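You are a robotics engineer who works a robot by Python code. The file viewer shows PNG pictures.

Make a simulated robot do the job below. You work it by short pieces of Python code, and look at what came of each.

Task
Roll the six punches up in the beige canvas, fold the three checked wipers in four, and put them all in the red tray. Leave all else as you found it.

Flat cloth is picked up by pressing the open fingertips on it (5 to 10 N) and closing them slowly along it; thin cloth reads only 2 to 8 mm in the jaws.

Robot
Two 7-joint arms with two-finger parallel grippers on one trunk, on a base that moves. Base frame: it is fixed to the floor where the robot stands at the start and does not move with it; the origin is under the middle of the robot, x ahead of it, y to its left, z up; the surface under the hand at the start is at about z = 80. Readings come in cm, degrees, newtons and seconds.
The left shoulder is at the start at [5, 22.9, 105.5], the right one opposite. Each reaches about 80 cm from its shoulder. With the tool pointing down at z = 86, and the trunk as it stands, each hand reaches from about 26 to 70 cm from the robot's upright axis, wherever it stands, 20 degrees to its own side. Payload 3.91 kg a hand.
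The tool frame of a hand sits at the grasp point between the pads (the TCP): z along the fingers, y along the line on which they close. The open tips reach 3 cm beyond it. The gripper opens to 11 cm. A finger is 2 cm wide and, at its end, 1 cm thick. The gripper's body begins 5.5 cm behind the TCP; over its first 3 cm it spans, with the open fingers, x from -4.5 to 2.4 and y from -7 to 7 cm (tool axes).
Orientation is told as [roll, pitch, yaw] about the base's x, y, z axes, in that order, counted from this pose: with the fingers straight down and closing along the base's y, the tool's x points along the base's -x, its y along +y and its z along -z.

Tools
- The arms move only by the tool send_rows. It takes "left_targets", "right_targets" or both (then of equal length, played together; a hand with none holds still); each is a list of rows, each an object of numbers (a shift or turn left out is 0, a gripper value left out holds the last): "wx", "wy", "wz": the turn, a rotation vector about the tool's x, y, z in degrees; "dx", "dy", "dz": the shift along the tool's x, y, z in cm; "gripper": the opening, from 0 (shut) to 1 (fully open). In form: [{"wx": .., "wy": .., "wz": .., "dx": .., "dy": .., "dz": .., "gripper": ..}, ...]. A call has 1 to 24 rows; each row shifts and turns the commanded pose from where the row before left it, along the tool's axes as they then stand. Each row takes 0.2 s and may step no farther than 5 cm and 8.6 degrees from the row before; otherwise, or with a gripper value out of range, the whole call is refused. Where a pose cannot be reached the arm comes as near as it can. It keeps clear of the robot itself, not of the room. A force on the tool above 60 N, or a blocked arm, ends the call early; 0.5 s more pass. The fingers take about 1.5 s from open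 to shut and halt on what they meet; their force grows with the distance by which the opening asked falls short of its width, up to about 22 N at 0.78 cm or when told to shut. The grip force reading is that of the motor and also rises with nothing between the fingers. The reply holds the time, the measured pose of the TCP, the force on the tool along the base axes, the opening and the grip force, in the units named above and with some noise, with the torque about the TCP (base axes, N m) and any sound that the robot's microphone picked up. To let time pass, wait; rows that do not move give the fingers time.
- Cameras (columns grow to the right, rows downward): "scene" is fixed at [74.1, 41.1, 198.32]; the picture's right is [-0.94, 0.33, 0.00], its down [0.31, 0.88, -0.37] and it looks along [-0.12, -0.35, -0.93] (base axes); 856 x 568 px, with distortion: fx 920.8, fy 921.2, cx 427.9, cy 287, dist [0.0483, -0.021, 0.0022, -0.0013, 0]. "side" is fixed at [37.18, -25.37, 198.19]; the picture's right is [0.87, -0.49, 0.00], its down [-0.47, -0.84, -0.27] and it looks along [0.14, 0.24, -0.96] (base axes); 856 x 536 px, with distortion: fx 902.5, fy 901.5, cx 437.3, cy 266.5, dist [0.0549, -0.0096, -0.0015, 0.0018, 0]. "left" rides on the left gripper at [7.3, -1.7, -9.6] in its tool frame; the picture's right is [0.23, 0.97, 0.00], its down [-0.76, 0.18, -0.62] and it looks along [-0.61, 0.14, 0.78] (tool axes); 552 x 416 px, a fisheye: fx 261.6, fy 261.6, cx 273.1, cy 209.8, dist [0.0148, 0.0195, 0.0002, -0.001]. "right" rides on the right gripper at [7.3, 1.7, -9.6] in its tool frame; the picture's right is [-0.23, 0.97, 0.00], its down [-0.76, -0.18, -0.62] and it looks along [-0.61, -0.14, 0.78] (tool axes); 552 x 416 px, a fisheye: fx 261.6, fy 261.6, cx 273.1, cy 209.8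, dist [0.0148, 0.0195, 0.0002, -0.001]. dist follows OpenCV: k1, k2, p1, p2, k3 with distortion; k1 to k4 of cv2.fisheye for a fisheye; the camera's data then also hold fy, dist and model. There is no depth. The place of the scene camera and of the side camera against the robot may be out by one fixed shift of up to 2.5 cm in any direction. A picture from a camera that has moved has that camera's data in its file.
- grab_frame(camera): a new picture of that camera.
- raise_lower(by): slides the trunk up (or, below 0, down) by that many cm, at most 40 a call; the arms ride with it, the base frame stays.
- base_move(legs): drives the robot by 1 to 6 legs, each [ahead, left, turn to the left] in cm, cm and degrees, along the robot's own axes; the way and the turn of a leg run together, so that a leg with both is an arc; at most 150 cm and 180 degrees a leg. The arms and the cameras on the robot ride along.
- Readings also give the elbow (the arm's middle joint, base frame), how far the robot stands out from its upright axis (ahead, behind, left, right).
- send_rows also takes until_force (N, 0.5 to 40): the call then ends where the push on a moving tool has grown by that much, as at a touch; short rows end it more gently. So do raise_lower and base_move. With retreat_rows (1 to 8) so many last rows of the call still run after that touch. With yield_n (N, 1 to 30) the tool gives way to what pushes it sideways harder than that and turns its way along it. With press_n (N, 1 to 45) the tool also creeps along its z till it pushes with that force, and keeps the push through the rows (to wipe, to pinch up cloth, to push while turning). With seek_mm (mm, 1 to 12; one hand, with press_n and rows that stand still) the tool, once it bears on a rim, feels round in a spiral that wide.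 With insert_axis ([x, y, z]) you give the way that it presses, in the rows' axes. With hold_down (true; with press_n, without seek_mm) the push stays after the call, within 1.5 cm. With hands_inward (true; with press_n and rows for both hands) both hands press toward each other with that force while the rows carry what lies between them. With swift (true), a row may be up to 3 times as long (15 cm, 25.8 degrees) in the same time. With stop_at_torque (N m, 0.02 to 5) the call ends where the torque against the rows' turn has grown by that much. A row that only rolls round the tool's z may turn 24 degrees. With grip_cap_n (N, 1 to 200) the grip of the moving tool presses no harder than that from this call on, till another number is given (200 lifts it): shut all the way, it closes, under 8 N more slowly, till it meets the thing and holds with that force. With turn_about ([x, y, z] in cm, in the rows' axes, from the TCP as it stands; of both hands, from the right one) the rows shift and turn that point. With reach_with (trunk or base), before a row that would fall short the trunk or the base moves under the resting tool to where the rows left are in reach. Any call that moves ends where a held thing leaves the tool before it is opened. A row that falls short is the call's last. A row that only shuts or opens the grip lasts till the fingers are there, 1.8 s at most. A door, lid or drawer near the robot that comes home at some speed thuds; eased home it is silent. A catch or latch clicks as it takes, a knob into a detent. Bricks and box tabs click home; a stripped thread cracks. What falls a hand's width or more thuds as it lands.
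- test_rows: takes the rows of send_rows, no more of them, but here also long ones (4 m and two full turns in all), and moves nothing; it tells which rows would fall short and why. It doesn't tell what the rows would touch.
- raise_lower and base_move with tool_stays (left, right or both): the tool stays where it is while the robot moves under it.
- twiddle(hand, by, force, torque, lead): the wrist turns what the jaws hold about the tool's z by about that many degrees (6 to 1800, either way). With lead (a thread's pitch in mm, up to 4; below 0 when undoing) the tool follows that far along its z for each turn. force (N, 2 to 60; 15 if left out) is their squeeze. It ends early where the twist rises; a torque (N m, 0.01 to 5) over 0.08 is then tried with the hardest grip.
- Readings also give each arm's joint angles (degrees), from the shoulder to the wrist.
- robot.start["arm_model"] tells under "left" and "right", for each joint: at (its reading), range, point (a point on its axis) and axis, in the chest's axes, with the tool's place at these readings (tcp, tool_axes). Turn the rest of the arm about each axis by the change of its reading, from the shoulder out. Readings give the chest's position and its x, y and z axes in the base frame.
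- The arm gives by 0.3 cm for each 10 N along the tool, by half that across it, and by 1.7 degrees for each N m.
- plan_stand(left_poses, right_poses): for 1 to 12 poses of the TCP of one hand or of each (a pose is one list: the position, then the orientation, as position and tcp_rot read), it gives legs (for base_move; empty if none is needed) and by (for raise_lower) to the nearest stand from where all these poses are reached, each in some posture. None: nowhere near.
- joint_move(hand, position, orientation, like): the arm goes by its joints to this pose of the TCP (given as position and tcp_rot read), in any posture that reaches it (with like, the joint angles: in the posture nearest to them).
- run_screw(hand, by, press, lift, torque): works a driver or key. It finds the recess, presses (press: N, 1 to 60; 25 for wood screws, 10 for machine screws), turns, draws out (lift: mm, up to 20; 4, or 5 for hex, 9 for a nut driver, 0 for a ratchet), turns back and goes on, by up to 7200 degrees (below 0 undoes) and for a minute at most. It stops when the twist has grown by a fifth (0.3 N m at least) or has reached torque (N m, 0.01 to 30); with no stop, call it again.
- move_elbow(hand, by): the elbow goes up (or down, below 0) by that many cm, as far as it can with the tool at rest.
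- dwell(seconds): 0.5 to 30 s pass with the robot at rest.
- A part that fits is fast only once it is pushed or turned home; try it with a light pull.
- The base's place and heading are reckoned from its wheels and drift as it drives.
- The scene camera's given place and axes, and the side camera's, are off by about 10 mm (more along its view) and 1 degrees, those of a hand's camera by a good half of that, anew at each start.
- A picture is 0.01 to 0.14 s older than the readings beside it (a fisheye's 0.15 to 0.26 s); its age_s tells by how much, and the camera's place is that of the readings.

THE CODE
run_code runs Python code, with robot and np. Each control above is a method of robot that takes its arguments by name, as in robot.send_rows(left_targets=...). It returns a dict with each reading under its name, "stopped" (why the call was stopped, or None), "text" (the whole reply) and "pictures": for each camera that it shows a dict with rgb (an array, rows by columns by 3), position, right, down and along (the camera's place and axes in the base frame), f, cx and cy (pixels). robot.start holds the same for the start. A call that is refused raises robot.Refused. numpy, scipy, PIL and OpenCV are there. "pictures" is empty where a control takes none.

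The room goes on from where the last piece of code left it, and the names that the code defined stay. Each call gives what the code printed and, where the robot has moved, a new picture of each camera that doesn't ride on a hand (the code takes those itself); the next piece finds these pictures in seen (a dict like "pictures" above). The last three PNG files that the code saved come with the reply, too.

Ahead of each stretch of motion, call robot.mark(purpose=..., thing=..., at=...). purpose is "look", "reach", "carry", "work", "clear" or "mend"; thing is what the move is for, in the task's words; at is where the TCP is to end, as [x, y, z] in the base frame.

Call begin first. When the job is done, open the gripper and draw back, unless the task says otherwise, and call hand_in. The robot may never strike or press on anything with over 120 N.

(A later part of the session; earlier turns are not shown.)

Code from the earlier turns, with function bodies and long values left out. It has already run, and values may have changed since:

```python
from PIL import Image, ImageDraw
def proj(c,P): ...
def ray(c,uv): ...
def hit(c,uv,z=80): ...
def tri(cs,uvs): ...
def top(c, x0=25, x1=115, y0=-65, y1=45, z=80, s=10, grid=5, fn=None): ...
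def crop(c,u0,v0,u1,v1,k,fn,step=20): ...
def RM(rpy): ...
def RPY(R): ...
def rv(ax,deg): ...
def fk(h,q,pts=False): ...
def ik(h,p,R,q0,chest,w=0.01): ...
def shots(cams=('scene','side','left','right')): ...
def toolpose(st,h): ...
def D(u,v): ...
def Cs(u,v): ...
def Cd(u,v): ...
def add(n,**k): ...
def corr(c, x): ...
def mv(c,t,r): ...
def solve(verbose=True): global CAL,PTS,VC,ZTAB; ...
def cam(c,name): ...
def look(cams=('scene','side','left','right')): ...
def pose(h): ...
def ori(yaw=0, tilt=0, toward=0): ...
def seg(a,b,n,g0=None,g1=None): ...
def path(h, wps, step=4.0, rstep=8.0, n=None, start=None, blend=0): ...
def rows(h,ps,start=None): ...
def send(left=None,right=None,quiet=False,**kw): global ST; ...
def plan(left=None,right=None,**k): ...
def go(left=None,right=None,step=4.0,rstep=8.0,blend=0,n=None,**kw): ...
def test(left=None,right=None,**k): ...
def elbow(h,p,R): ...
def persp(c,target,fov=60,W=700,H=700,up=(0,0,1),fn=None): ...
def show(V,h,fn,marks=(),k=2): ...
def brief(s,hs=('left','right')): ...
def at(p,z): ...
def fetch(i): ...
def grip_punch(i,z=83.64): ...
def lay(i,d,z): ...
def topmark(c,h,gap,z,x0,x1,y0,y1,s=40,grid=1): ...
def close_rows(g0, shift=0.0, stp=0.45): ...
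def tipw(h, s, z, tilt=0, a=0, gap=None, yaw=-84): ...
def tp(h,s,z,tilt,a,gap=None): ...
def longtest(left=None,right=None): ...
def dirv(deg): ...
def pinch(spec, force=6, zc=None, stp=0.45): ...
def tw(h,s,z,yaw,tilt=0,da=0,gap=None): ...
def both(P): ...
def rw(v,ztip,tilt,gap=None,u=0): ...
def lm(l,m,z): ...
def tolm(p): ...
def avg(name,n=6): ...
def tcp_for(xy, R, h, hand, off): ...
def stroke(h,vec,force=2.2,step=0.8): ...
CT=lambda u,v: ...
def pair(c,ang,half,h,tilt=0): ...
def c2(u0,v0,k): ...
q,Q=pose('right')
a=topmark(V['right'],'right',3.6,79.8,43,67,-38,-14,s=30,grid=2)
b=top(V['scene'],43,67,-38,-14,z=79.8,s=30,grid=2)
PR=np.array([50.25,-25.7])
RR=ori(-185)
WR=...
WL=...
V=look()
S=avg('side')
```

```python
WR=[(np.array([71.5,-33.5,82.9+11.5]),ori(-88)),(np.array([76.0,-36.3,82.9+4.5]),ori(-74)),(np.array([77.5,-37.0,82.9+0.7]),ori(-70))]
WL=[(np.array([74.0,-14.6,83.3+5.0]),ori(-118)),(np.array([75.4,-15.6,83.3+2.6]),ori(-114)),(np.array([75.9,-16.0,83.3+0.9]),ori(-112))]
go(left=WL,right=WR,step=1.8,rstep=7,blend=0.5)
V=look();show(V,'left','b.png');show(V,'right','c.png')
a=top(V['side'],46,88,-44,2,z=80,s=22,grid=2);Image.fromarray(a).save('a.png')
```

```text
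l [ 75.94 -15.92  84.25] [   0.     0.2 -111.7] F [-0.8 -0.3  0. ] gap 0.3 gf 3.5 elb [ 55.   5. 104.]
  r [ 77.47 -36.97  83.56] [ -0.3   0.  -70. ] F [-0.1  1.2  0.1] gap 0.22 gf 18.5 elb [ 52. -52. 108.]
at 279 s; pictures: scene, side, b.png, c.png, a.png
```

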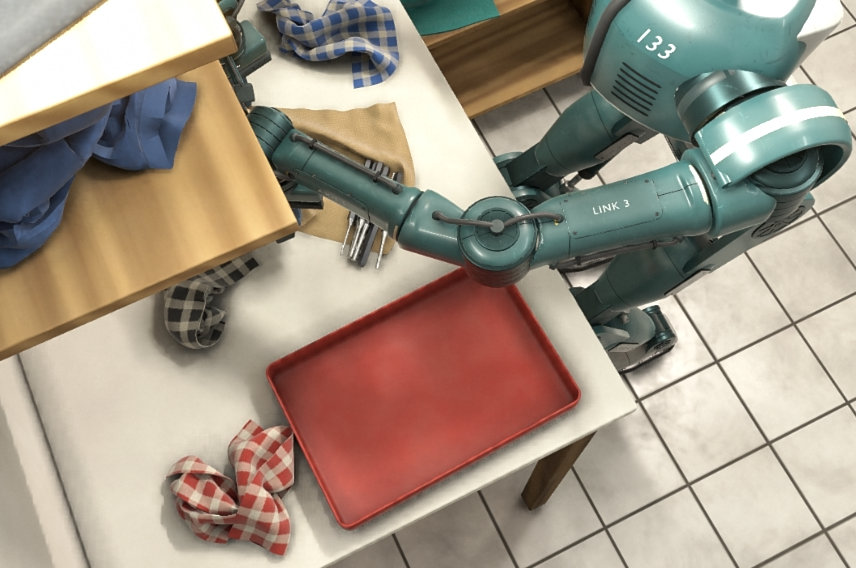

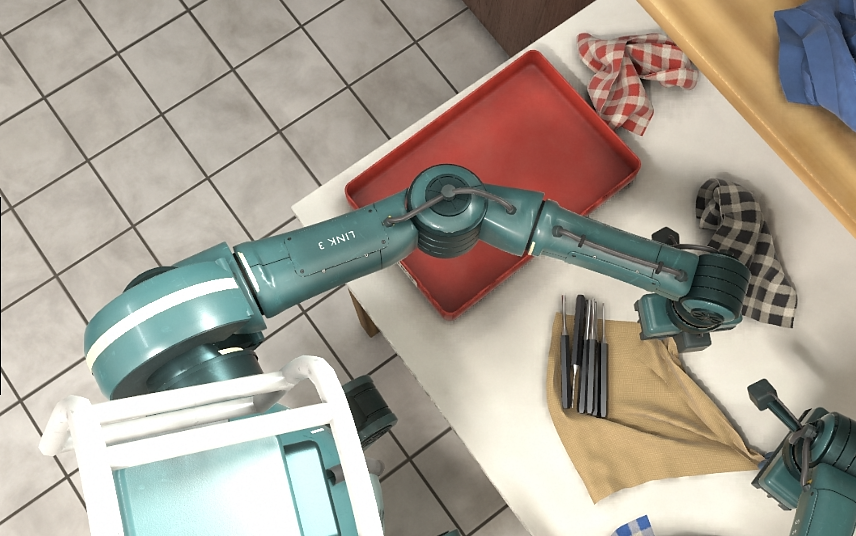

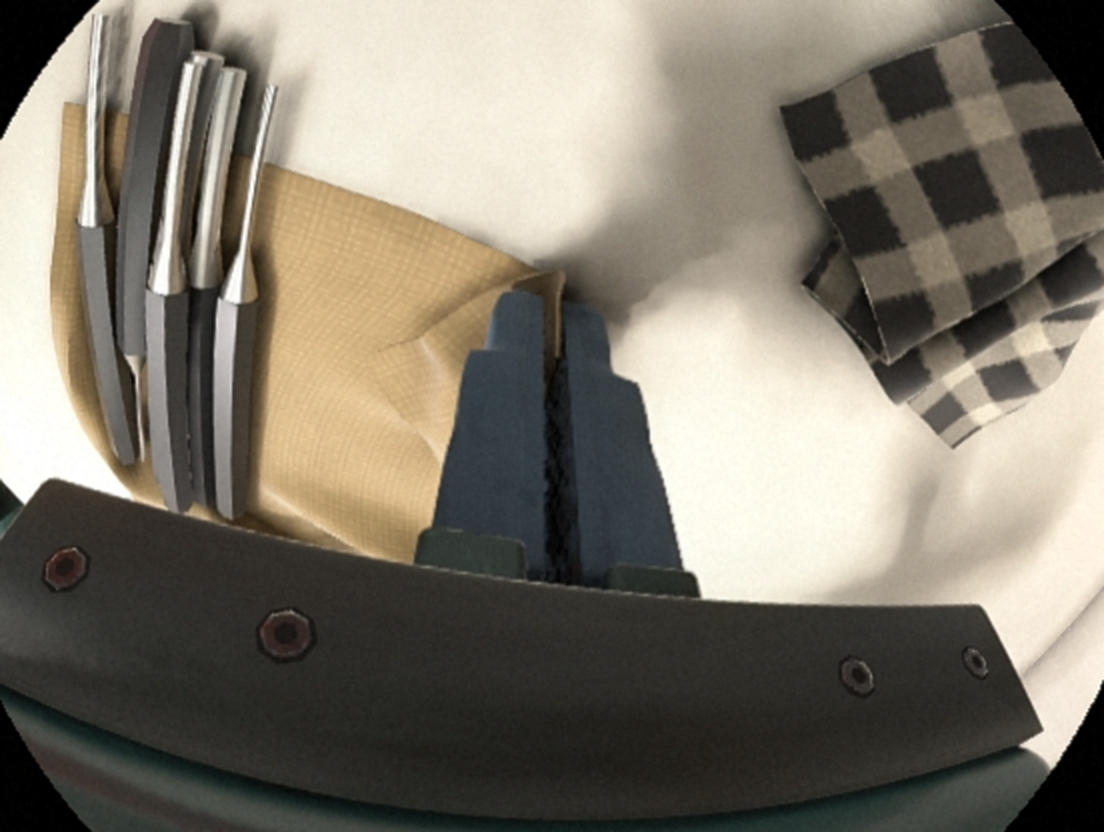

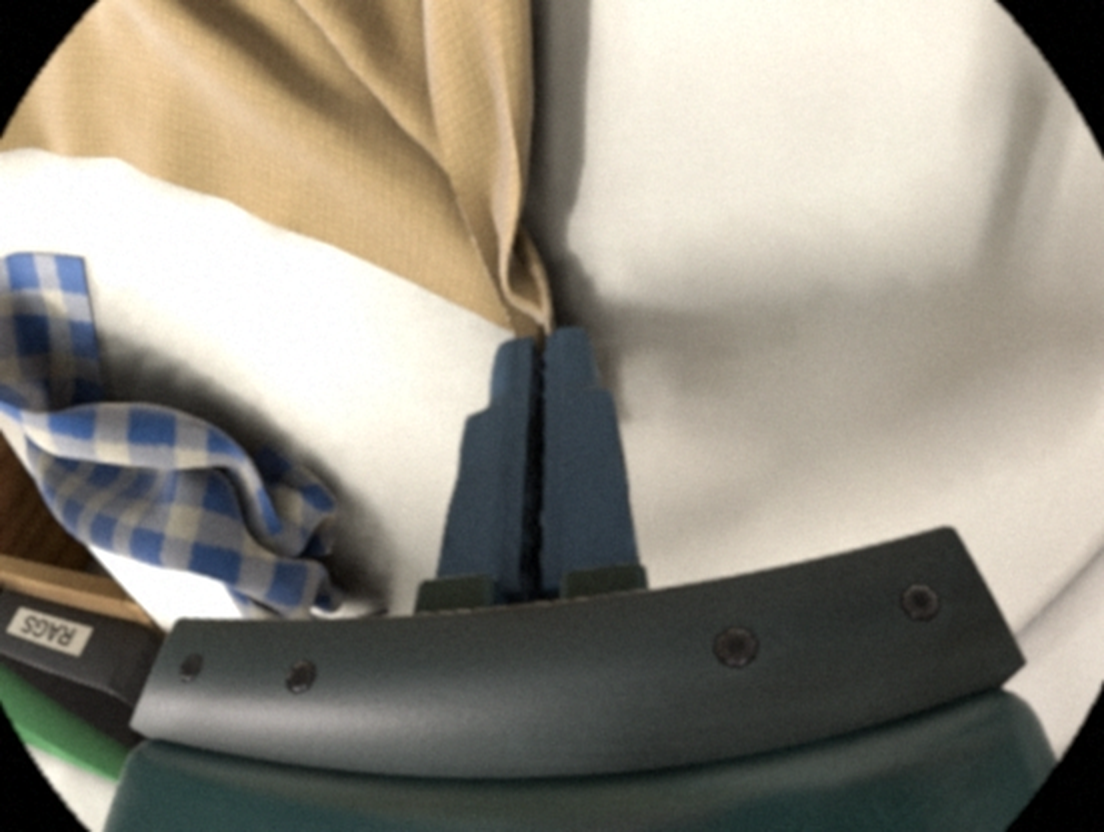

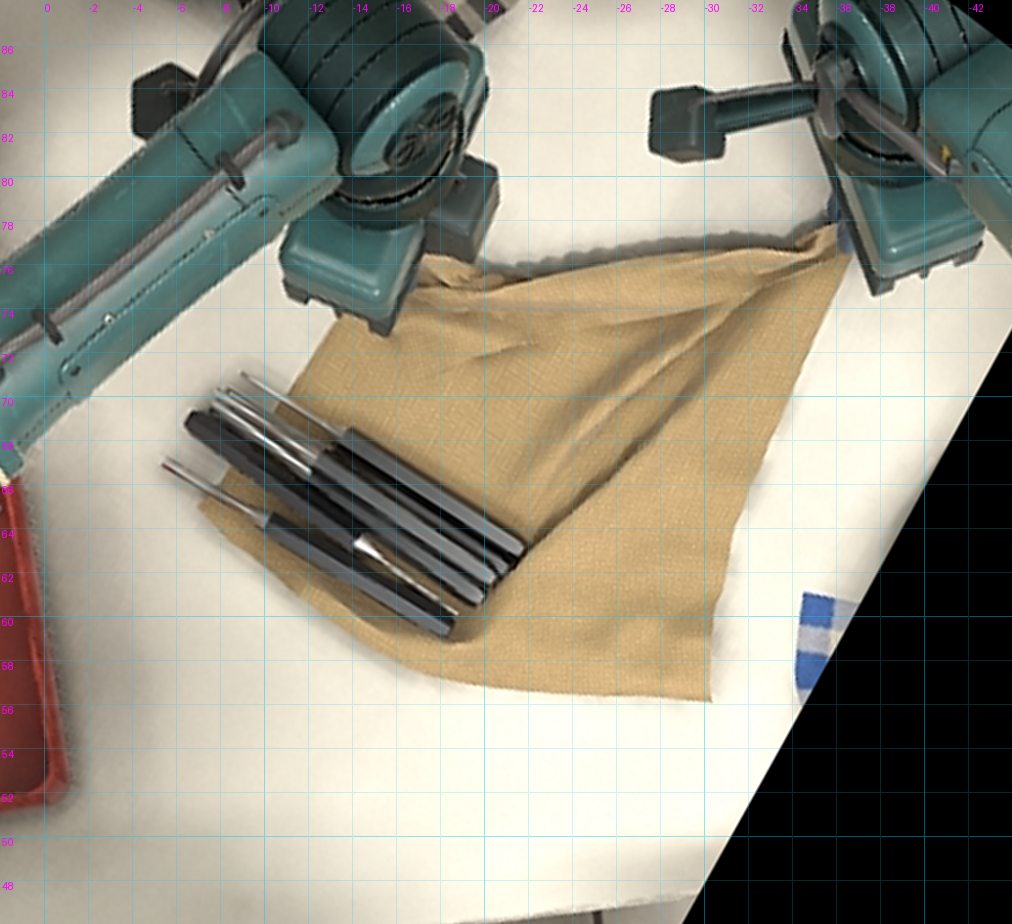

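```python
robot.mark(purpose='mend',thing='pleat in the canvas',at=[66.5,-30.9,82.9])
send(right=[{'gripper':2.4/11},{}],quiet=True)
q,Q=pose('right')
go(right=[(q+[0.3,-0.3,3.2],Q,2.4),(np.array([69,-32.5,86.5]),ori(-85),0.0),(np.array([66.3,-30.8,84.4]),ori(-95),0.0)],step=2.2,blend=0.5)
V=look();show(V,'right','c.png')
a=top(V['side'],46,88,-44,2,z=80,s=22,grid=2);Image.fromarray(a).save('a.png')
b=topmark(V['right'],'right',0,79.8,54,80,-40,-18,s=30,grid=2);Image.fromarray(b).save('b.png')
```

```text
r [ 66.3  -30.81  84.4 ] [  0.   -0.2 -95.1] F [0.3 0.1 0. ] gap 0.0 gf 16.7 elb [ 50. -55. 110.]
at 282 s; pictures: scene, side, c.png, a.png, b.png
```

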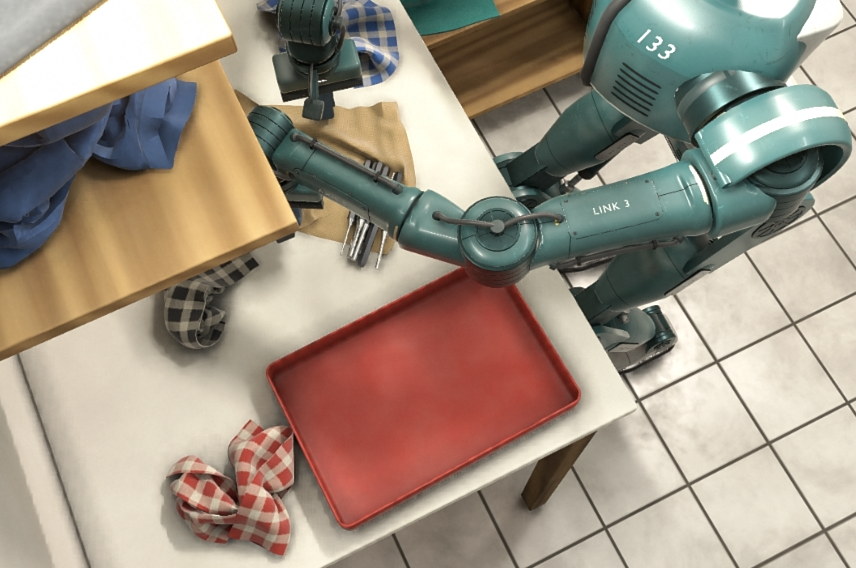

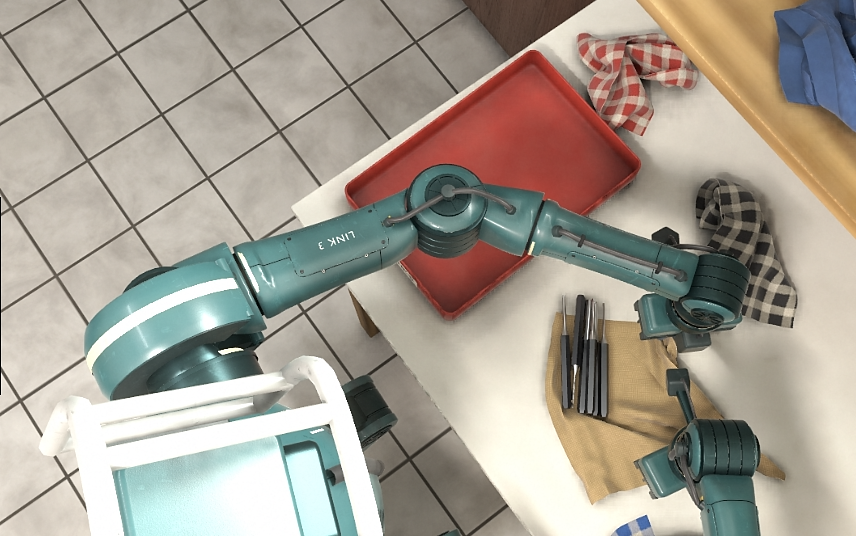

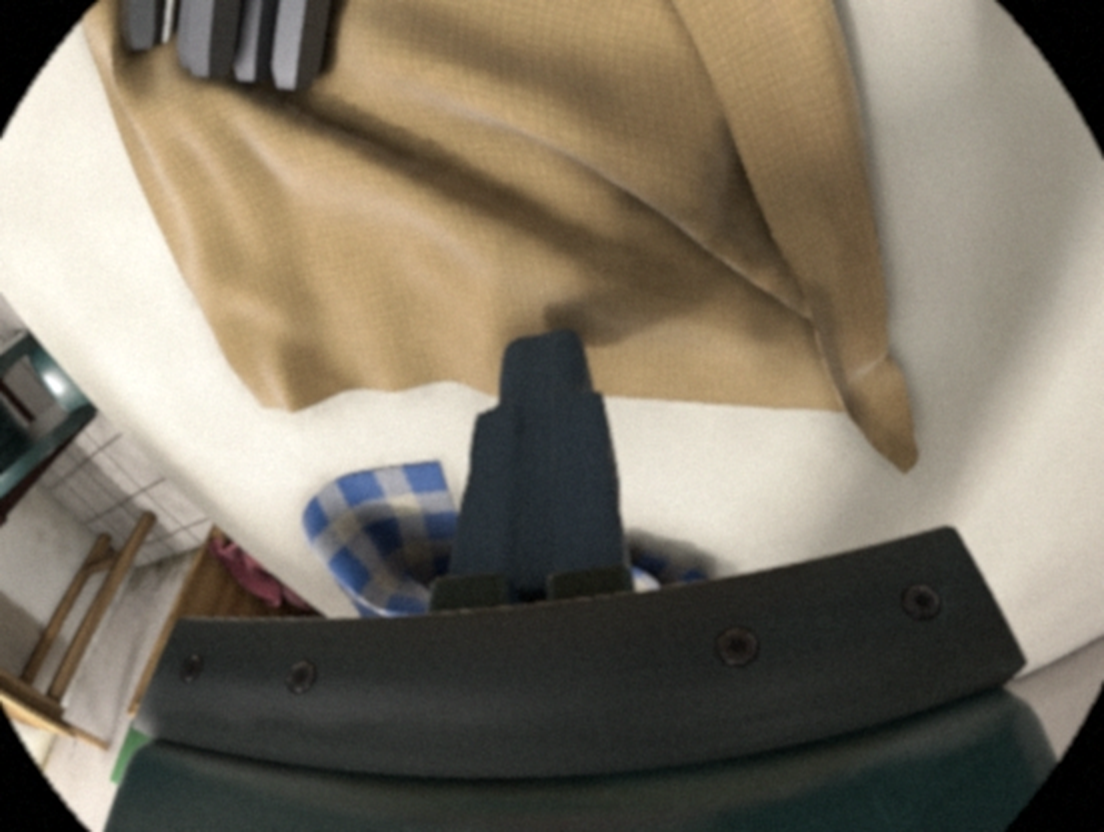

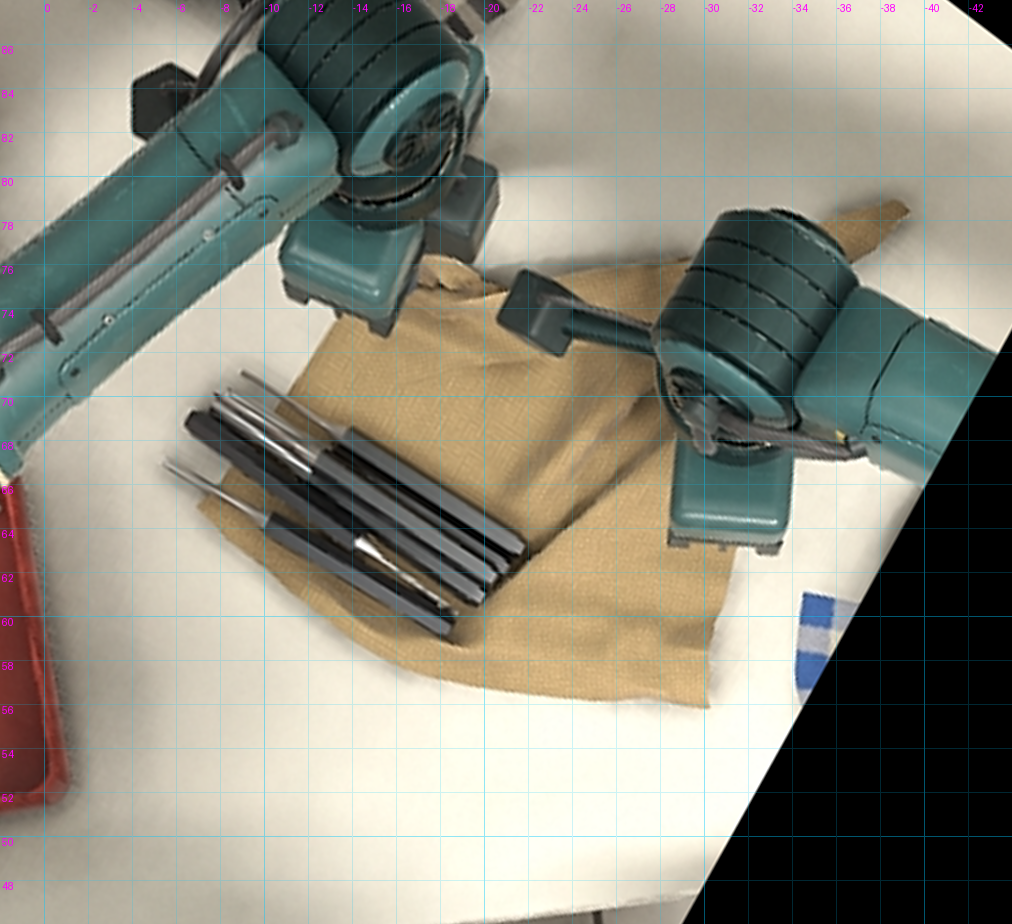

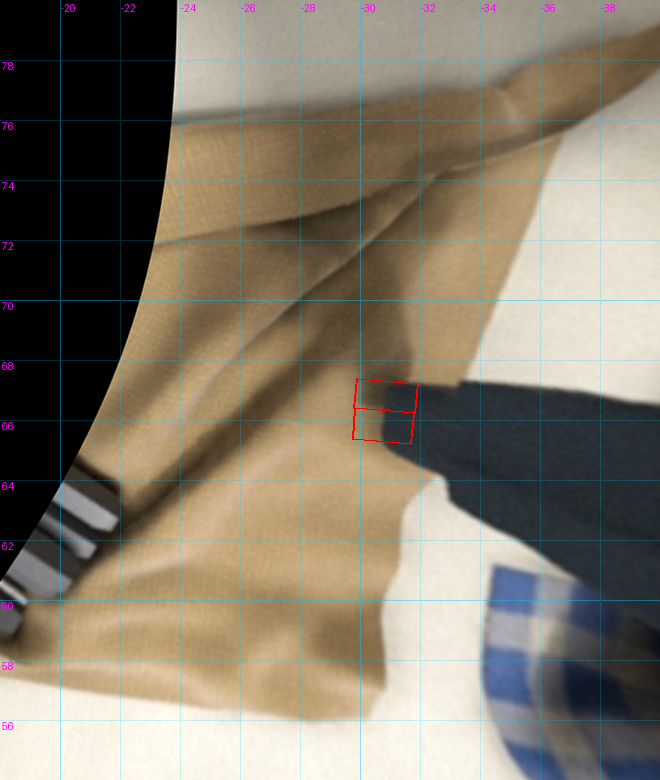

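```python
go(right=[(np.array([66.1,-31.0,83.1]),ori(-95))],step=0.7,until_force=4,quiet=True)
send(right=[{}]*2,press_n=5,quiet=True)
q,Q=pose('right');p,R=pose('left')
d=Q.T@(1.6*dirv(235));n=8
rl=rows('left',path('left',[(p+4.0*dirv(62)+[0,0,-0.2],ori(-108))],n=n))
send(left=rl,right=[{'dx':float(d[0]/n),'dy':float(d[1]/n)}]*n)
V=look();show(V,'right','c.png');show(V,'left','b.png')
a=top(V['side'],46,88,-44,2,z=80,s=22,grid=2);Image.fromarray(a).save('a.png')
```

```text
l [ 77.8  -12.33  84.06] [   0.    -0.2 -108. ] F [-2.  -0.7 -0.1] gap 0.33 gf 3.7 elb [ 55.   7. 103.]
  r [ 65.18 -32.2   82.86] [  0.1   0.3 -95. ] F [0.9 0.7 2.6] gap 0.0 gf 16.9 elb [ 49. -56. 109.]
at 286 s; pictures: scene, side, c.png, b.png, a.png
```

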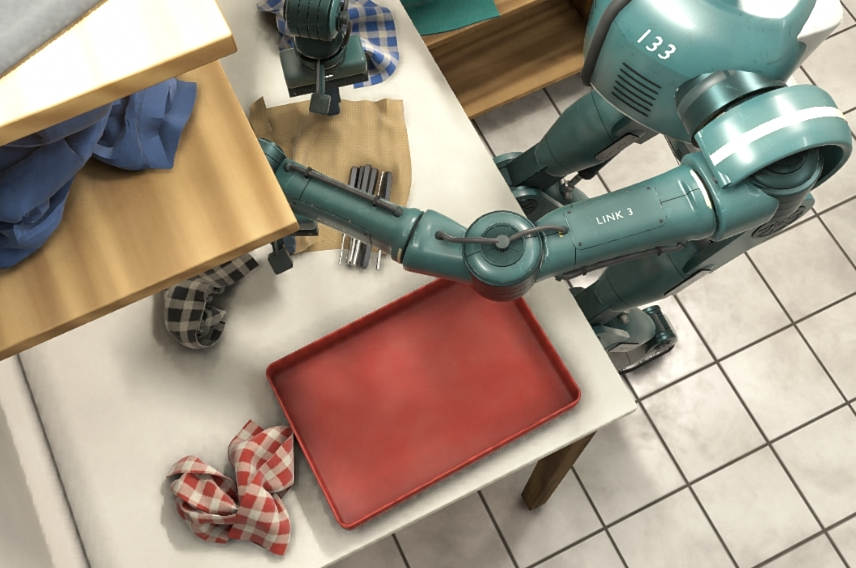

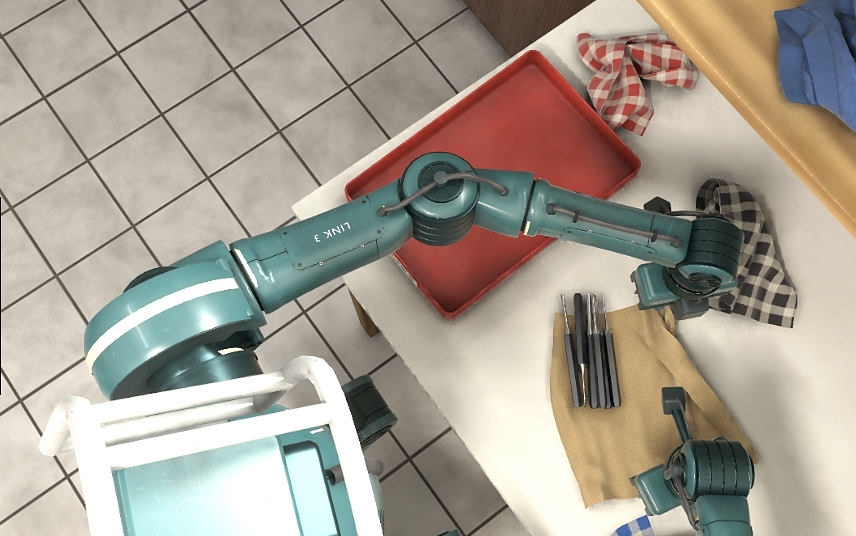

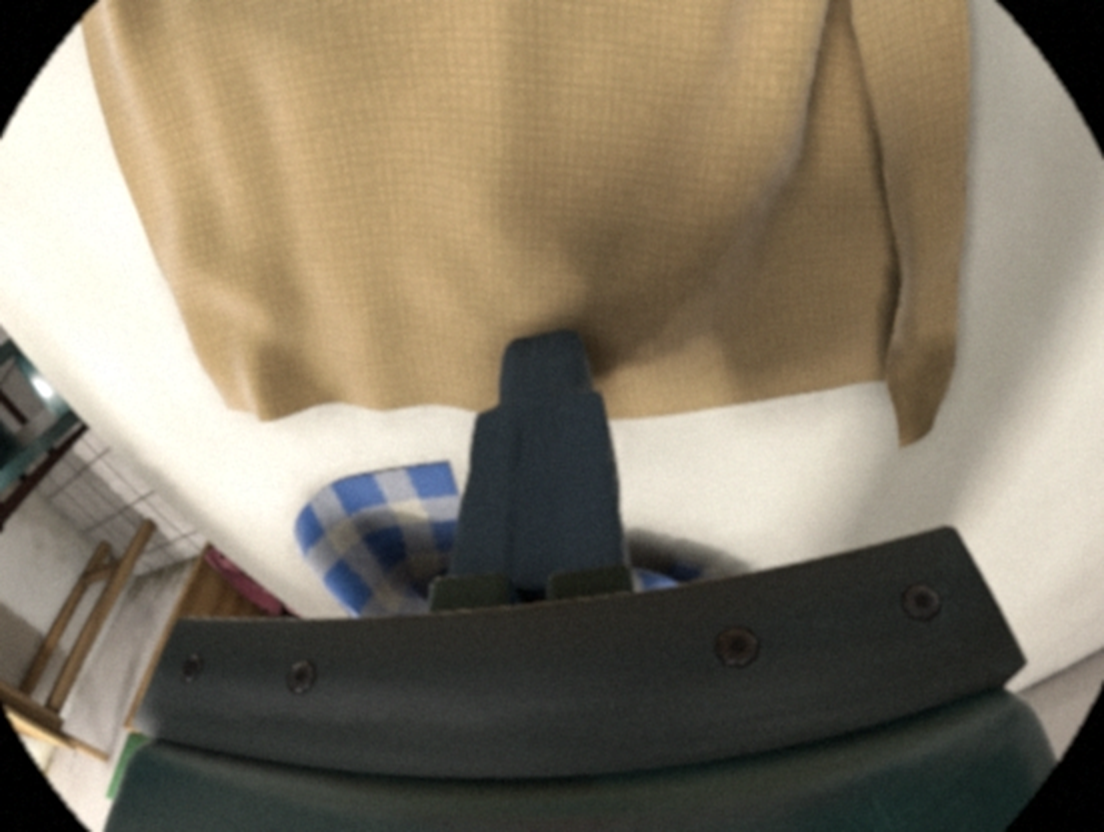

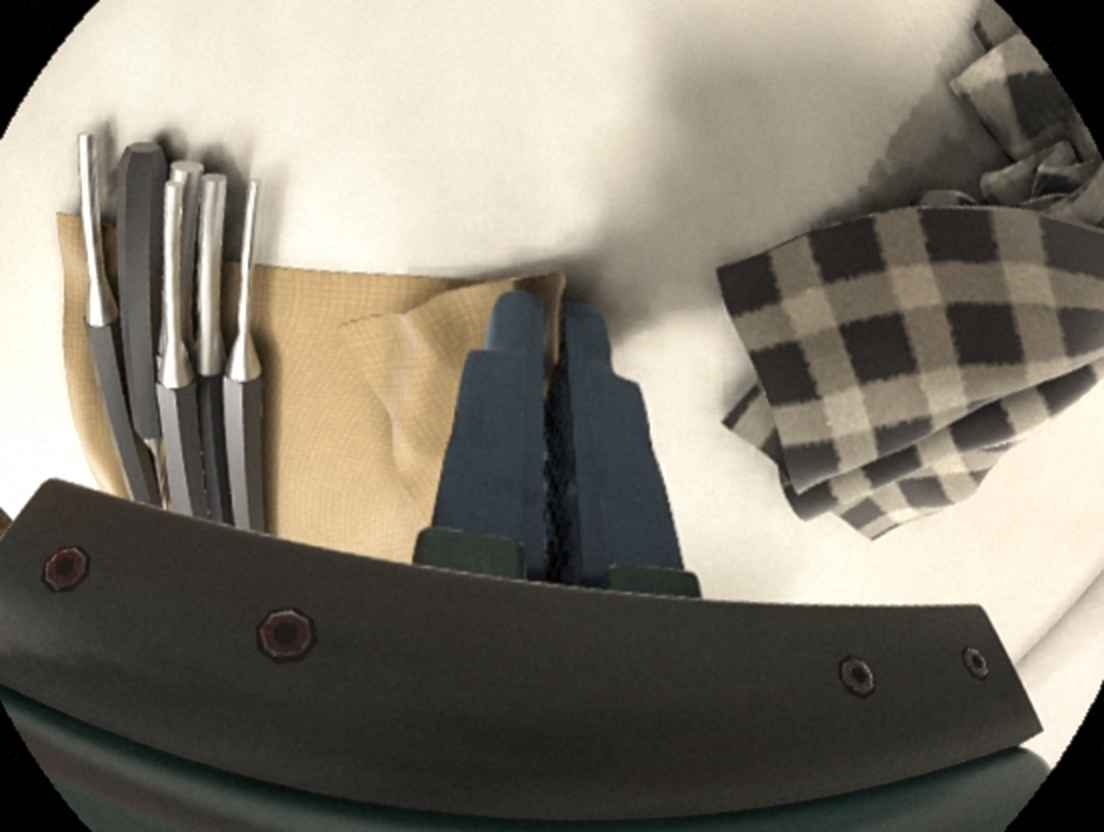

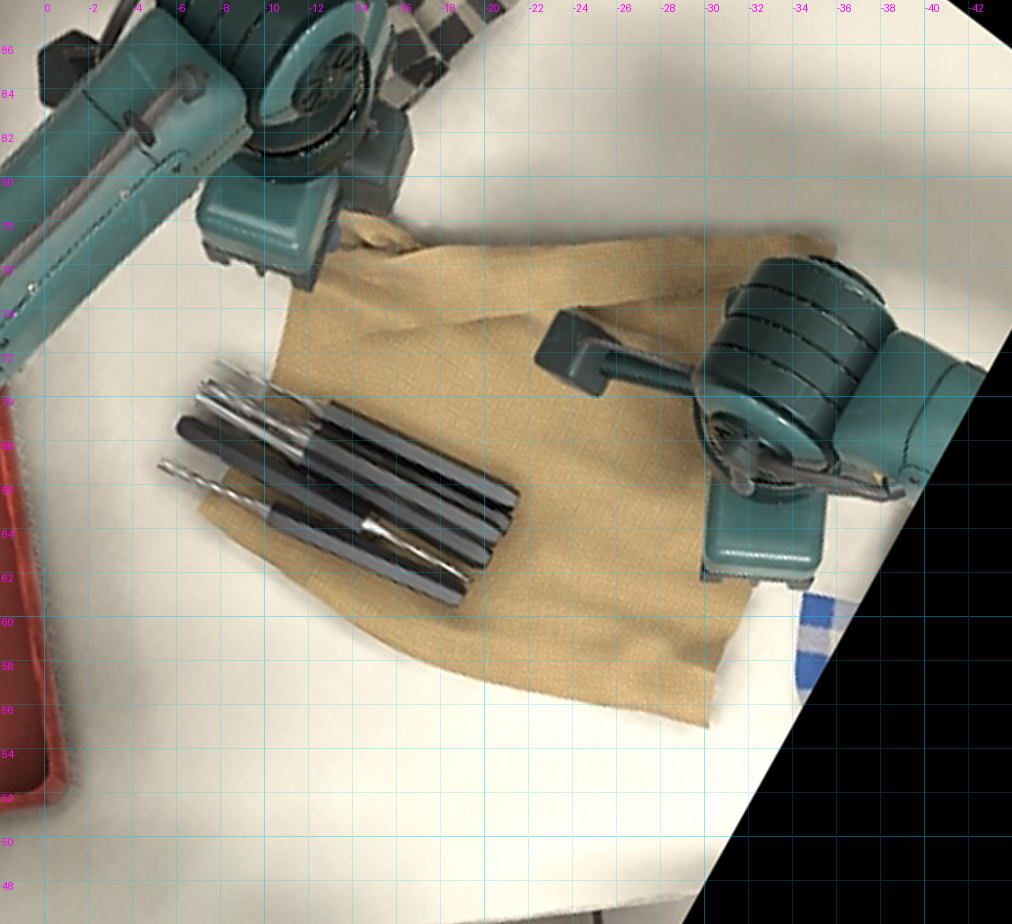

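```python
p,R=pose('left')
go(left=[(p+[-0.5,-0.3,0],R,2.6)],n=3,quiet=True)
robot.mark(purpose='mend',thing='folded-back far left corner of the canvas',at=[74.5,-13.5,83.4])
p,R=pose('left')
go(left=[(p+[0.3,0,3.2],R,2.6),(np.array([75.0,-13.2,87.3]),ori(-105),3.0)],step=2,blend=0.5)
V=look();show(V,'left','b.png')
a=top(V['side'],56,88,-40,0,z=80,s=22,grid=2);Image.fromarray(a).save('a.png')
b=topmark(V['left'],'left',3.0,80,64,86,-26,-2,s=36,grid=2);Image.fromarray(b).save('c.png')
```

```text
l [ 75.   -13.24  87.26] [  -0.3    0.  -105.1] F [0.4 0.3 0.1] gap 3.03 gf 0.2 elb [ 55.   9. 105.]
at 288 s; pictures: scene, side, b.png, a.png, c.png
```

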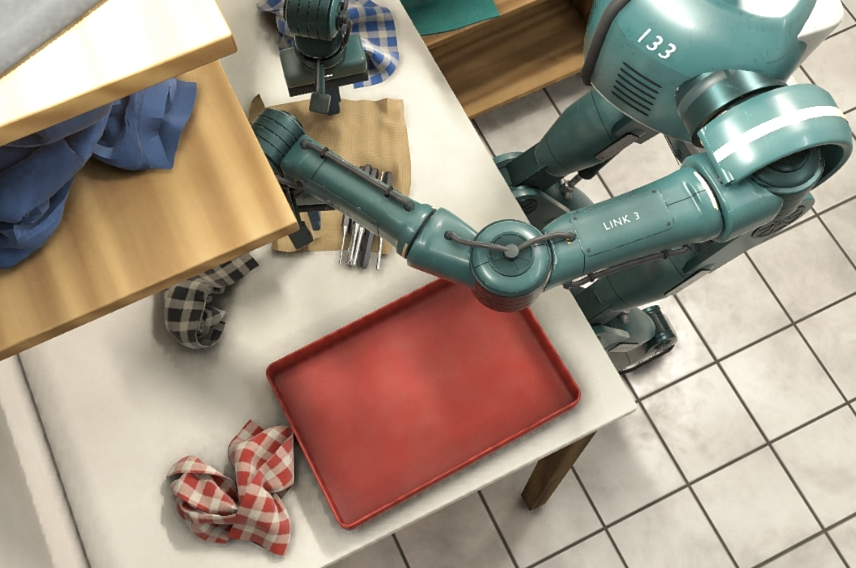

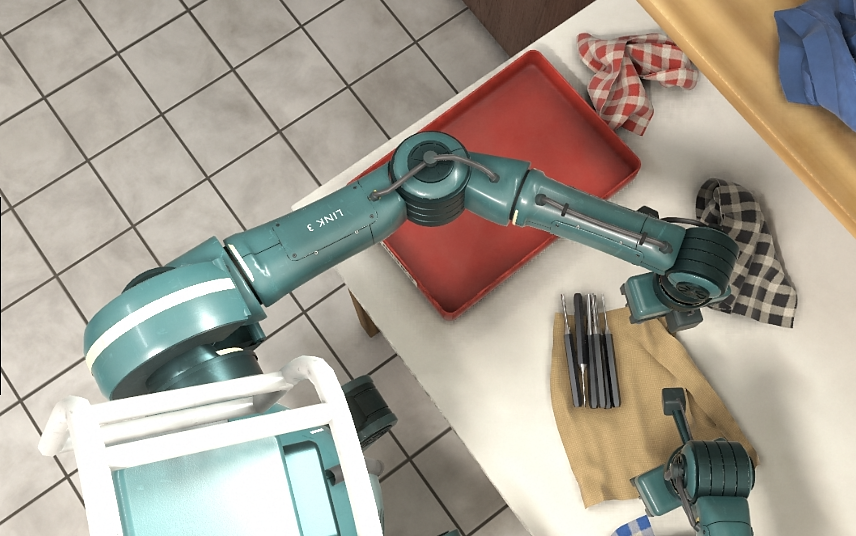

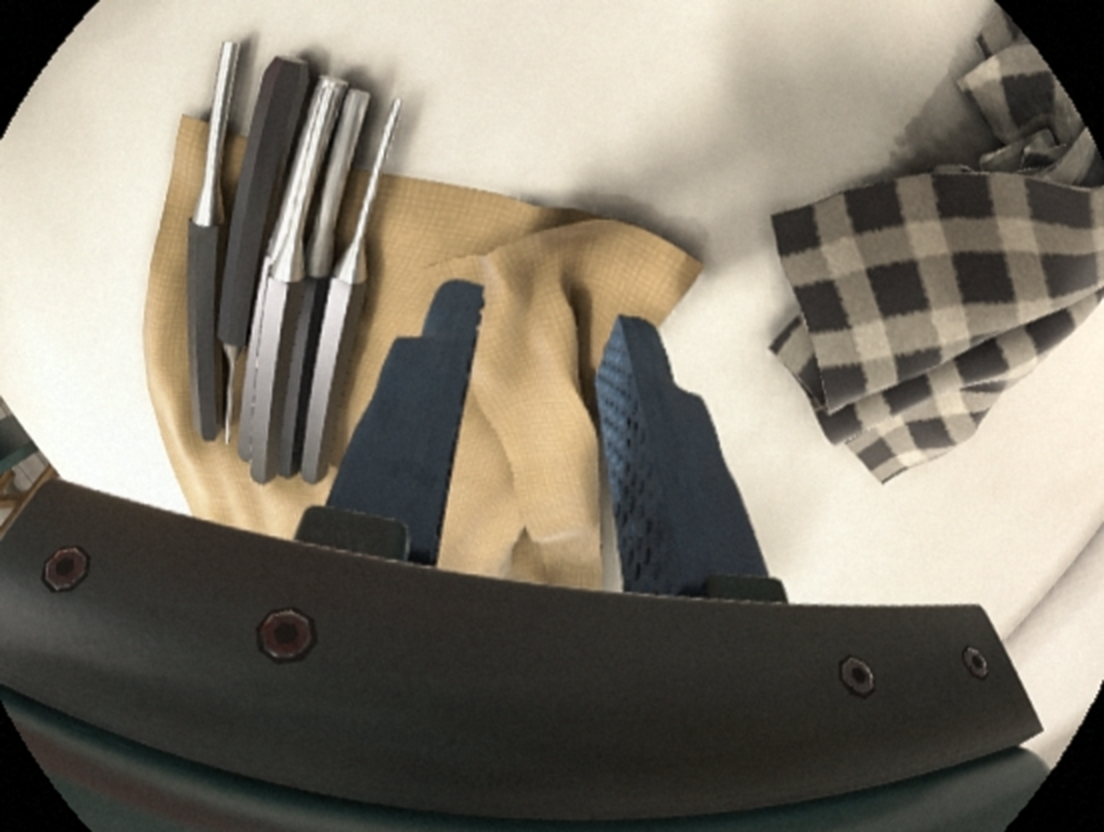

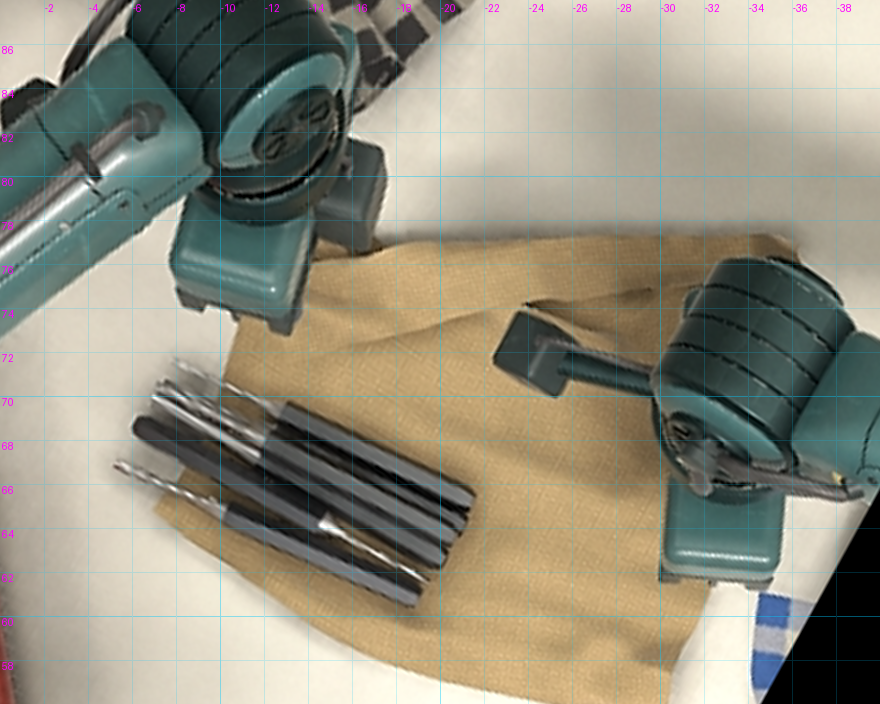

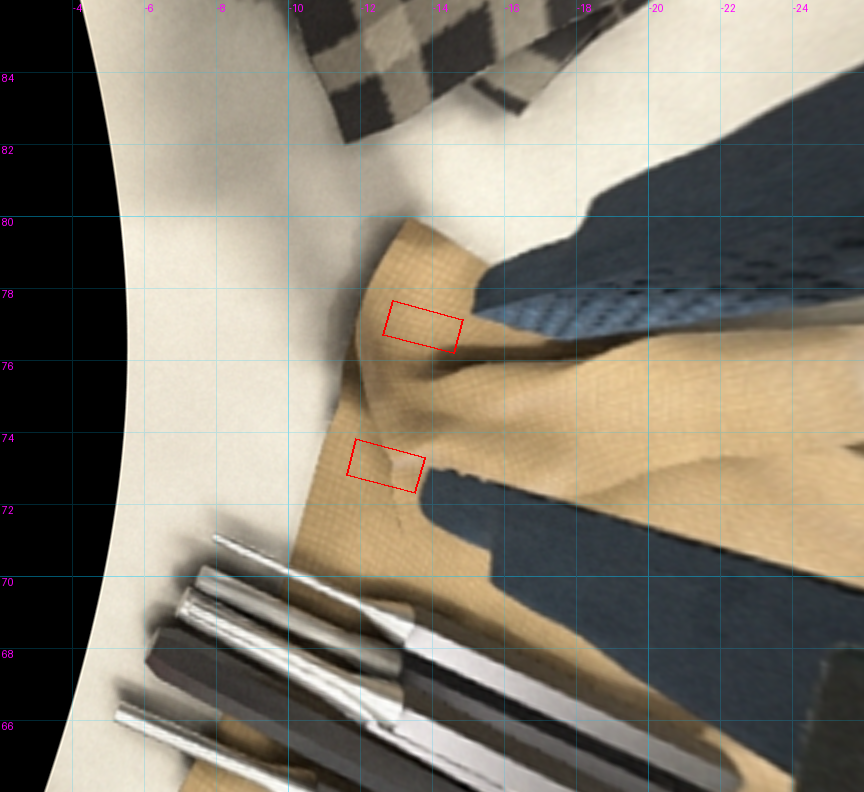

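```python
RL=ori(-115);u=dirv(-25)
PL=np.array([72.45,-14.15])+1.95*u[:2]
go(left=[(at(PL,84.9),RL,2.9)],step=1.4,quiet=True)
pinch({'left':(PL,RL,2.9,1.35*u)},force=5.2,zc={'left':83.5},stp=0.35)
V=look();show(V,'left','b.png')
```

```text
l [ 74.24 -14.95  83.46] [   0.2   -0.1 -114.9] F [-0.7  0.5  2.6] gap 2.81 gf 0.1 elb [ 55.   8. 103.]
  l [ 75.38 -15.46  83.47] [   0.3    0.1 -115. ] F [-1.3  0.4  3.7] gap 0.22 gf 22.2 elb [ 55.   6. 103.]
at 293 s; pictures: scene, side, b.png
```

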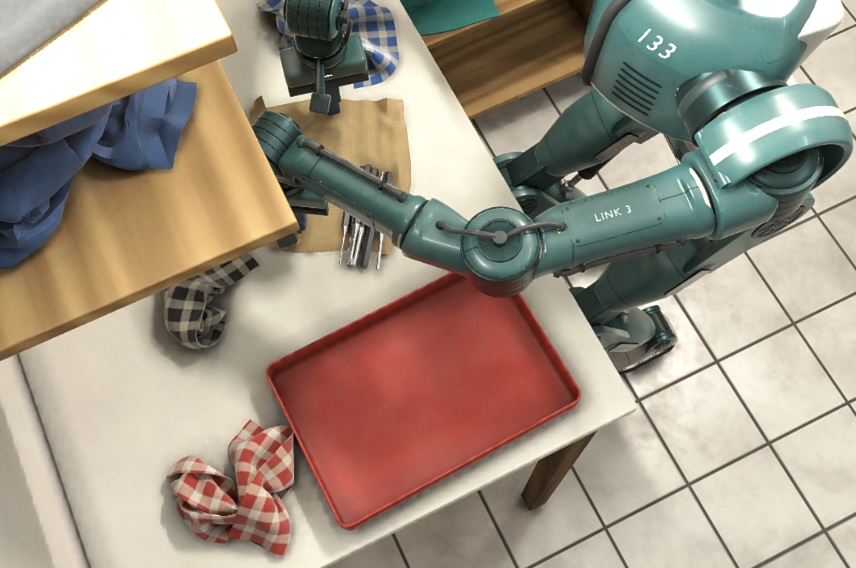

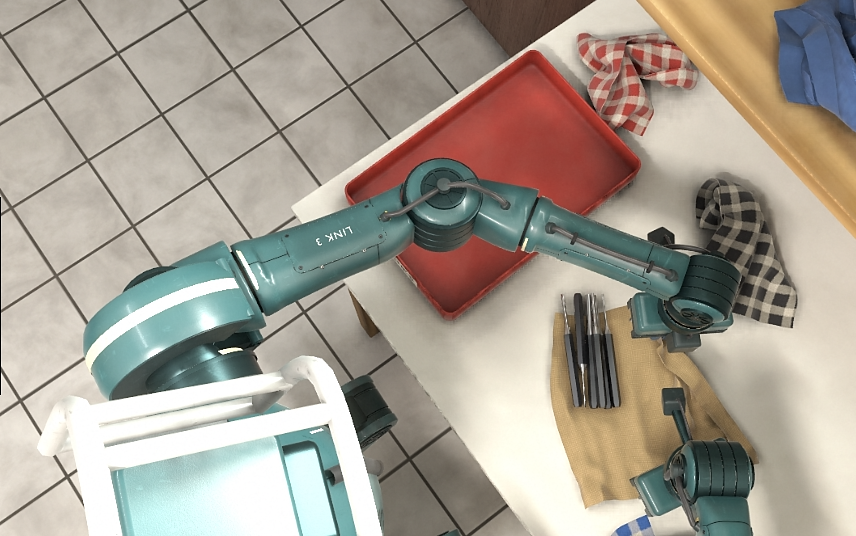

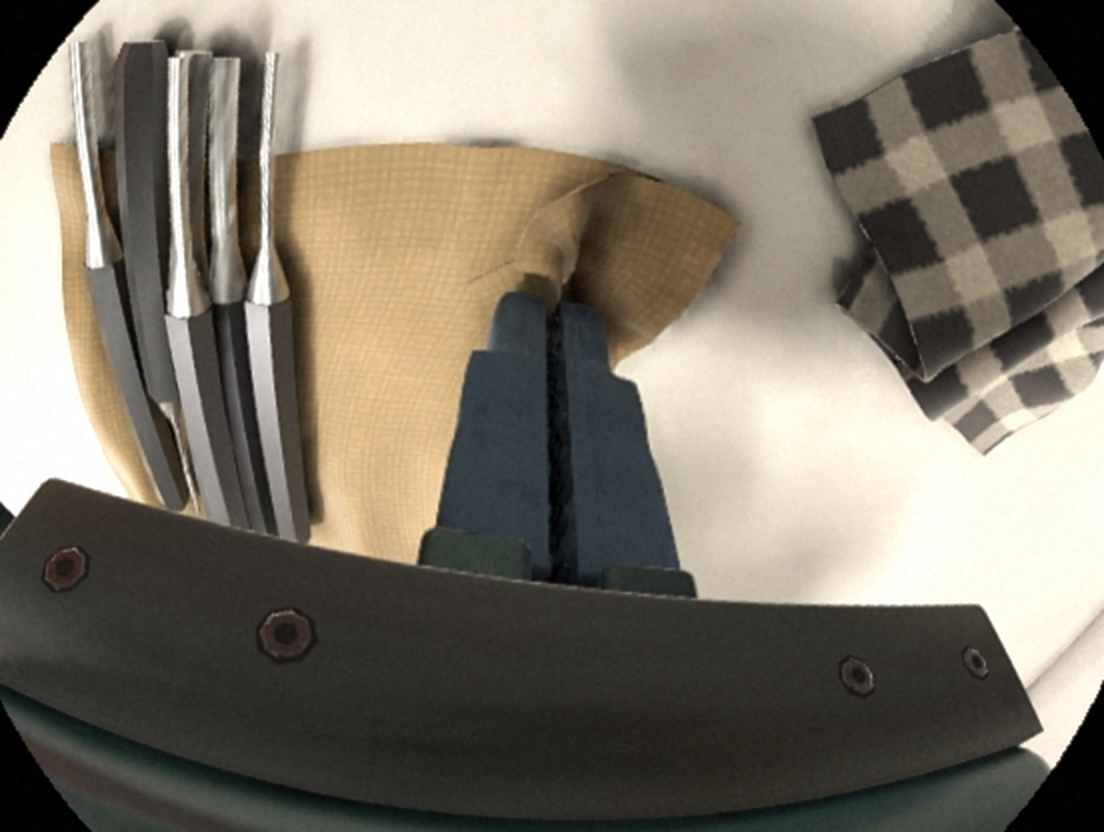

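```python
WL=[(np.array([75.3,-15.3,83.3+5]),ori(-115,3,-25)),(np.array([76.0,-15.8,83.3+11]),ori(-112,8,-25)),(np.array([78.5,-17.6,83.3+7]),ori(-105,14,-25)),(np.array([79.6,-19.0,83.3+0.9]),ori(-98,18,-25))]
test(left=WL,step=1.8,blend=0.5)
go(left=WL[:2],step=1.8,blend=0.5)
V=look();show(V,'left','b.png');show(V,'right','c.png')
a=top(V['side'],56,88,-40,0,z=80,s=22,grid=2);Image.fromarray(a).save('a.png')
```

```text
13 every row is in reach
  l [ 76.12 -15.83  94.07] [   7.8   -0.3 -112. ] F [-0.3 -0.4 -0.3] gap 0.22 gf 22.7 elb [ 55.   8. 108.]
at 295 s; pictures: scene, side, b.png, c.png, a.png
```

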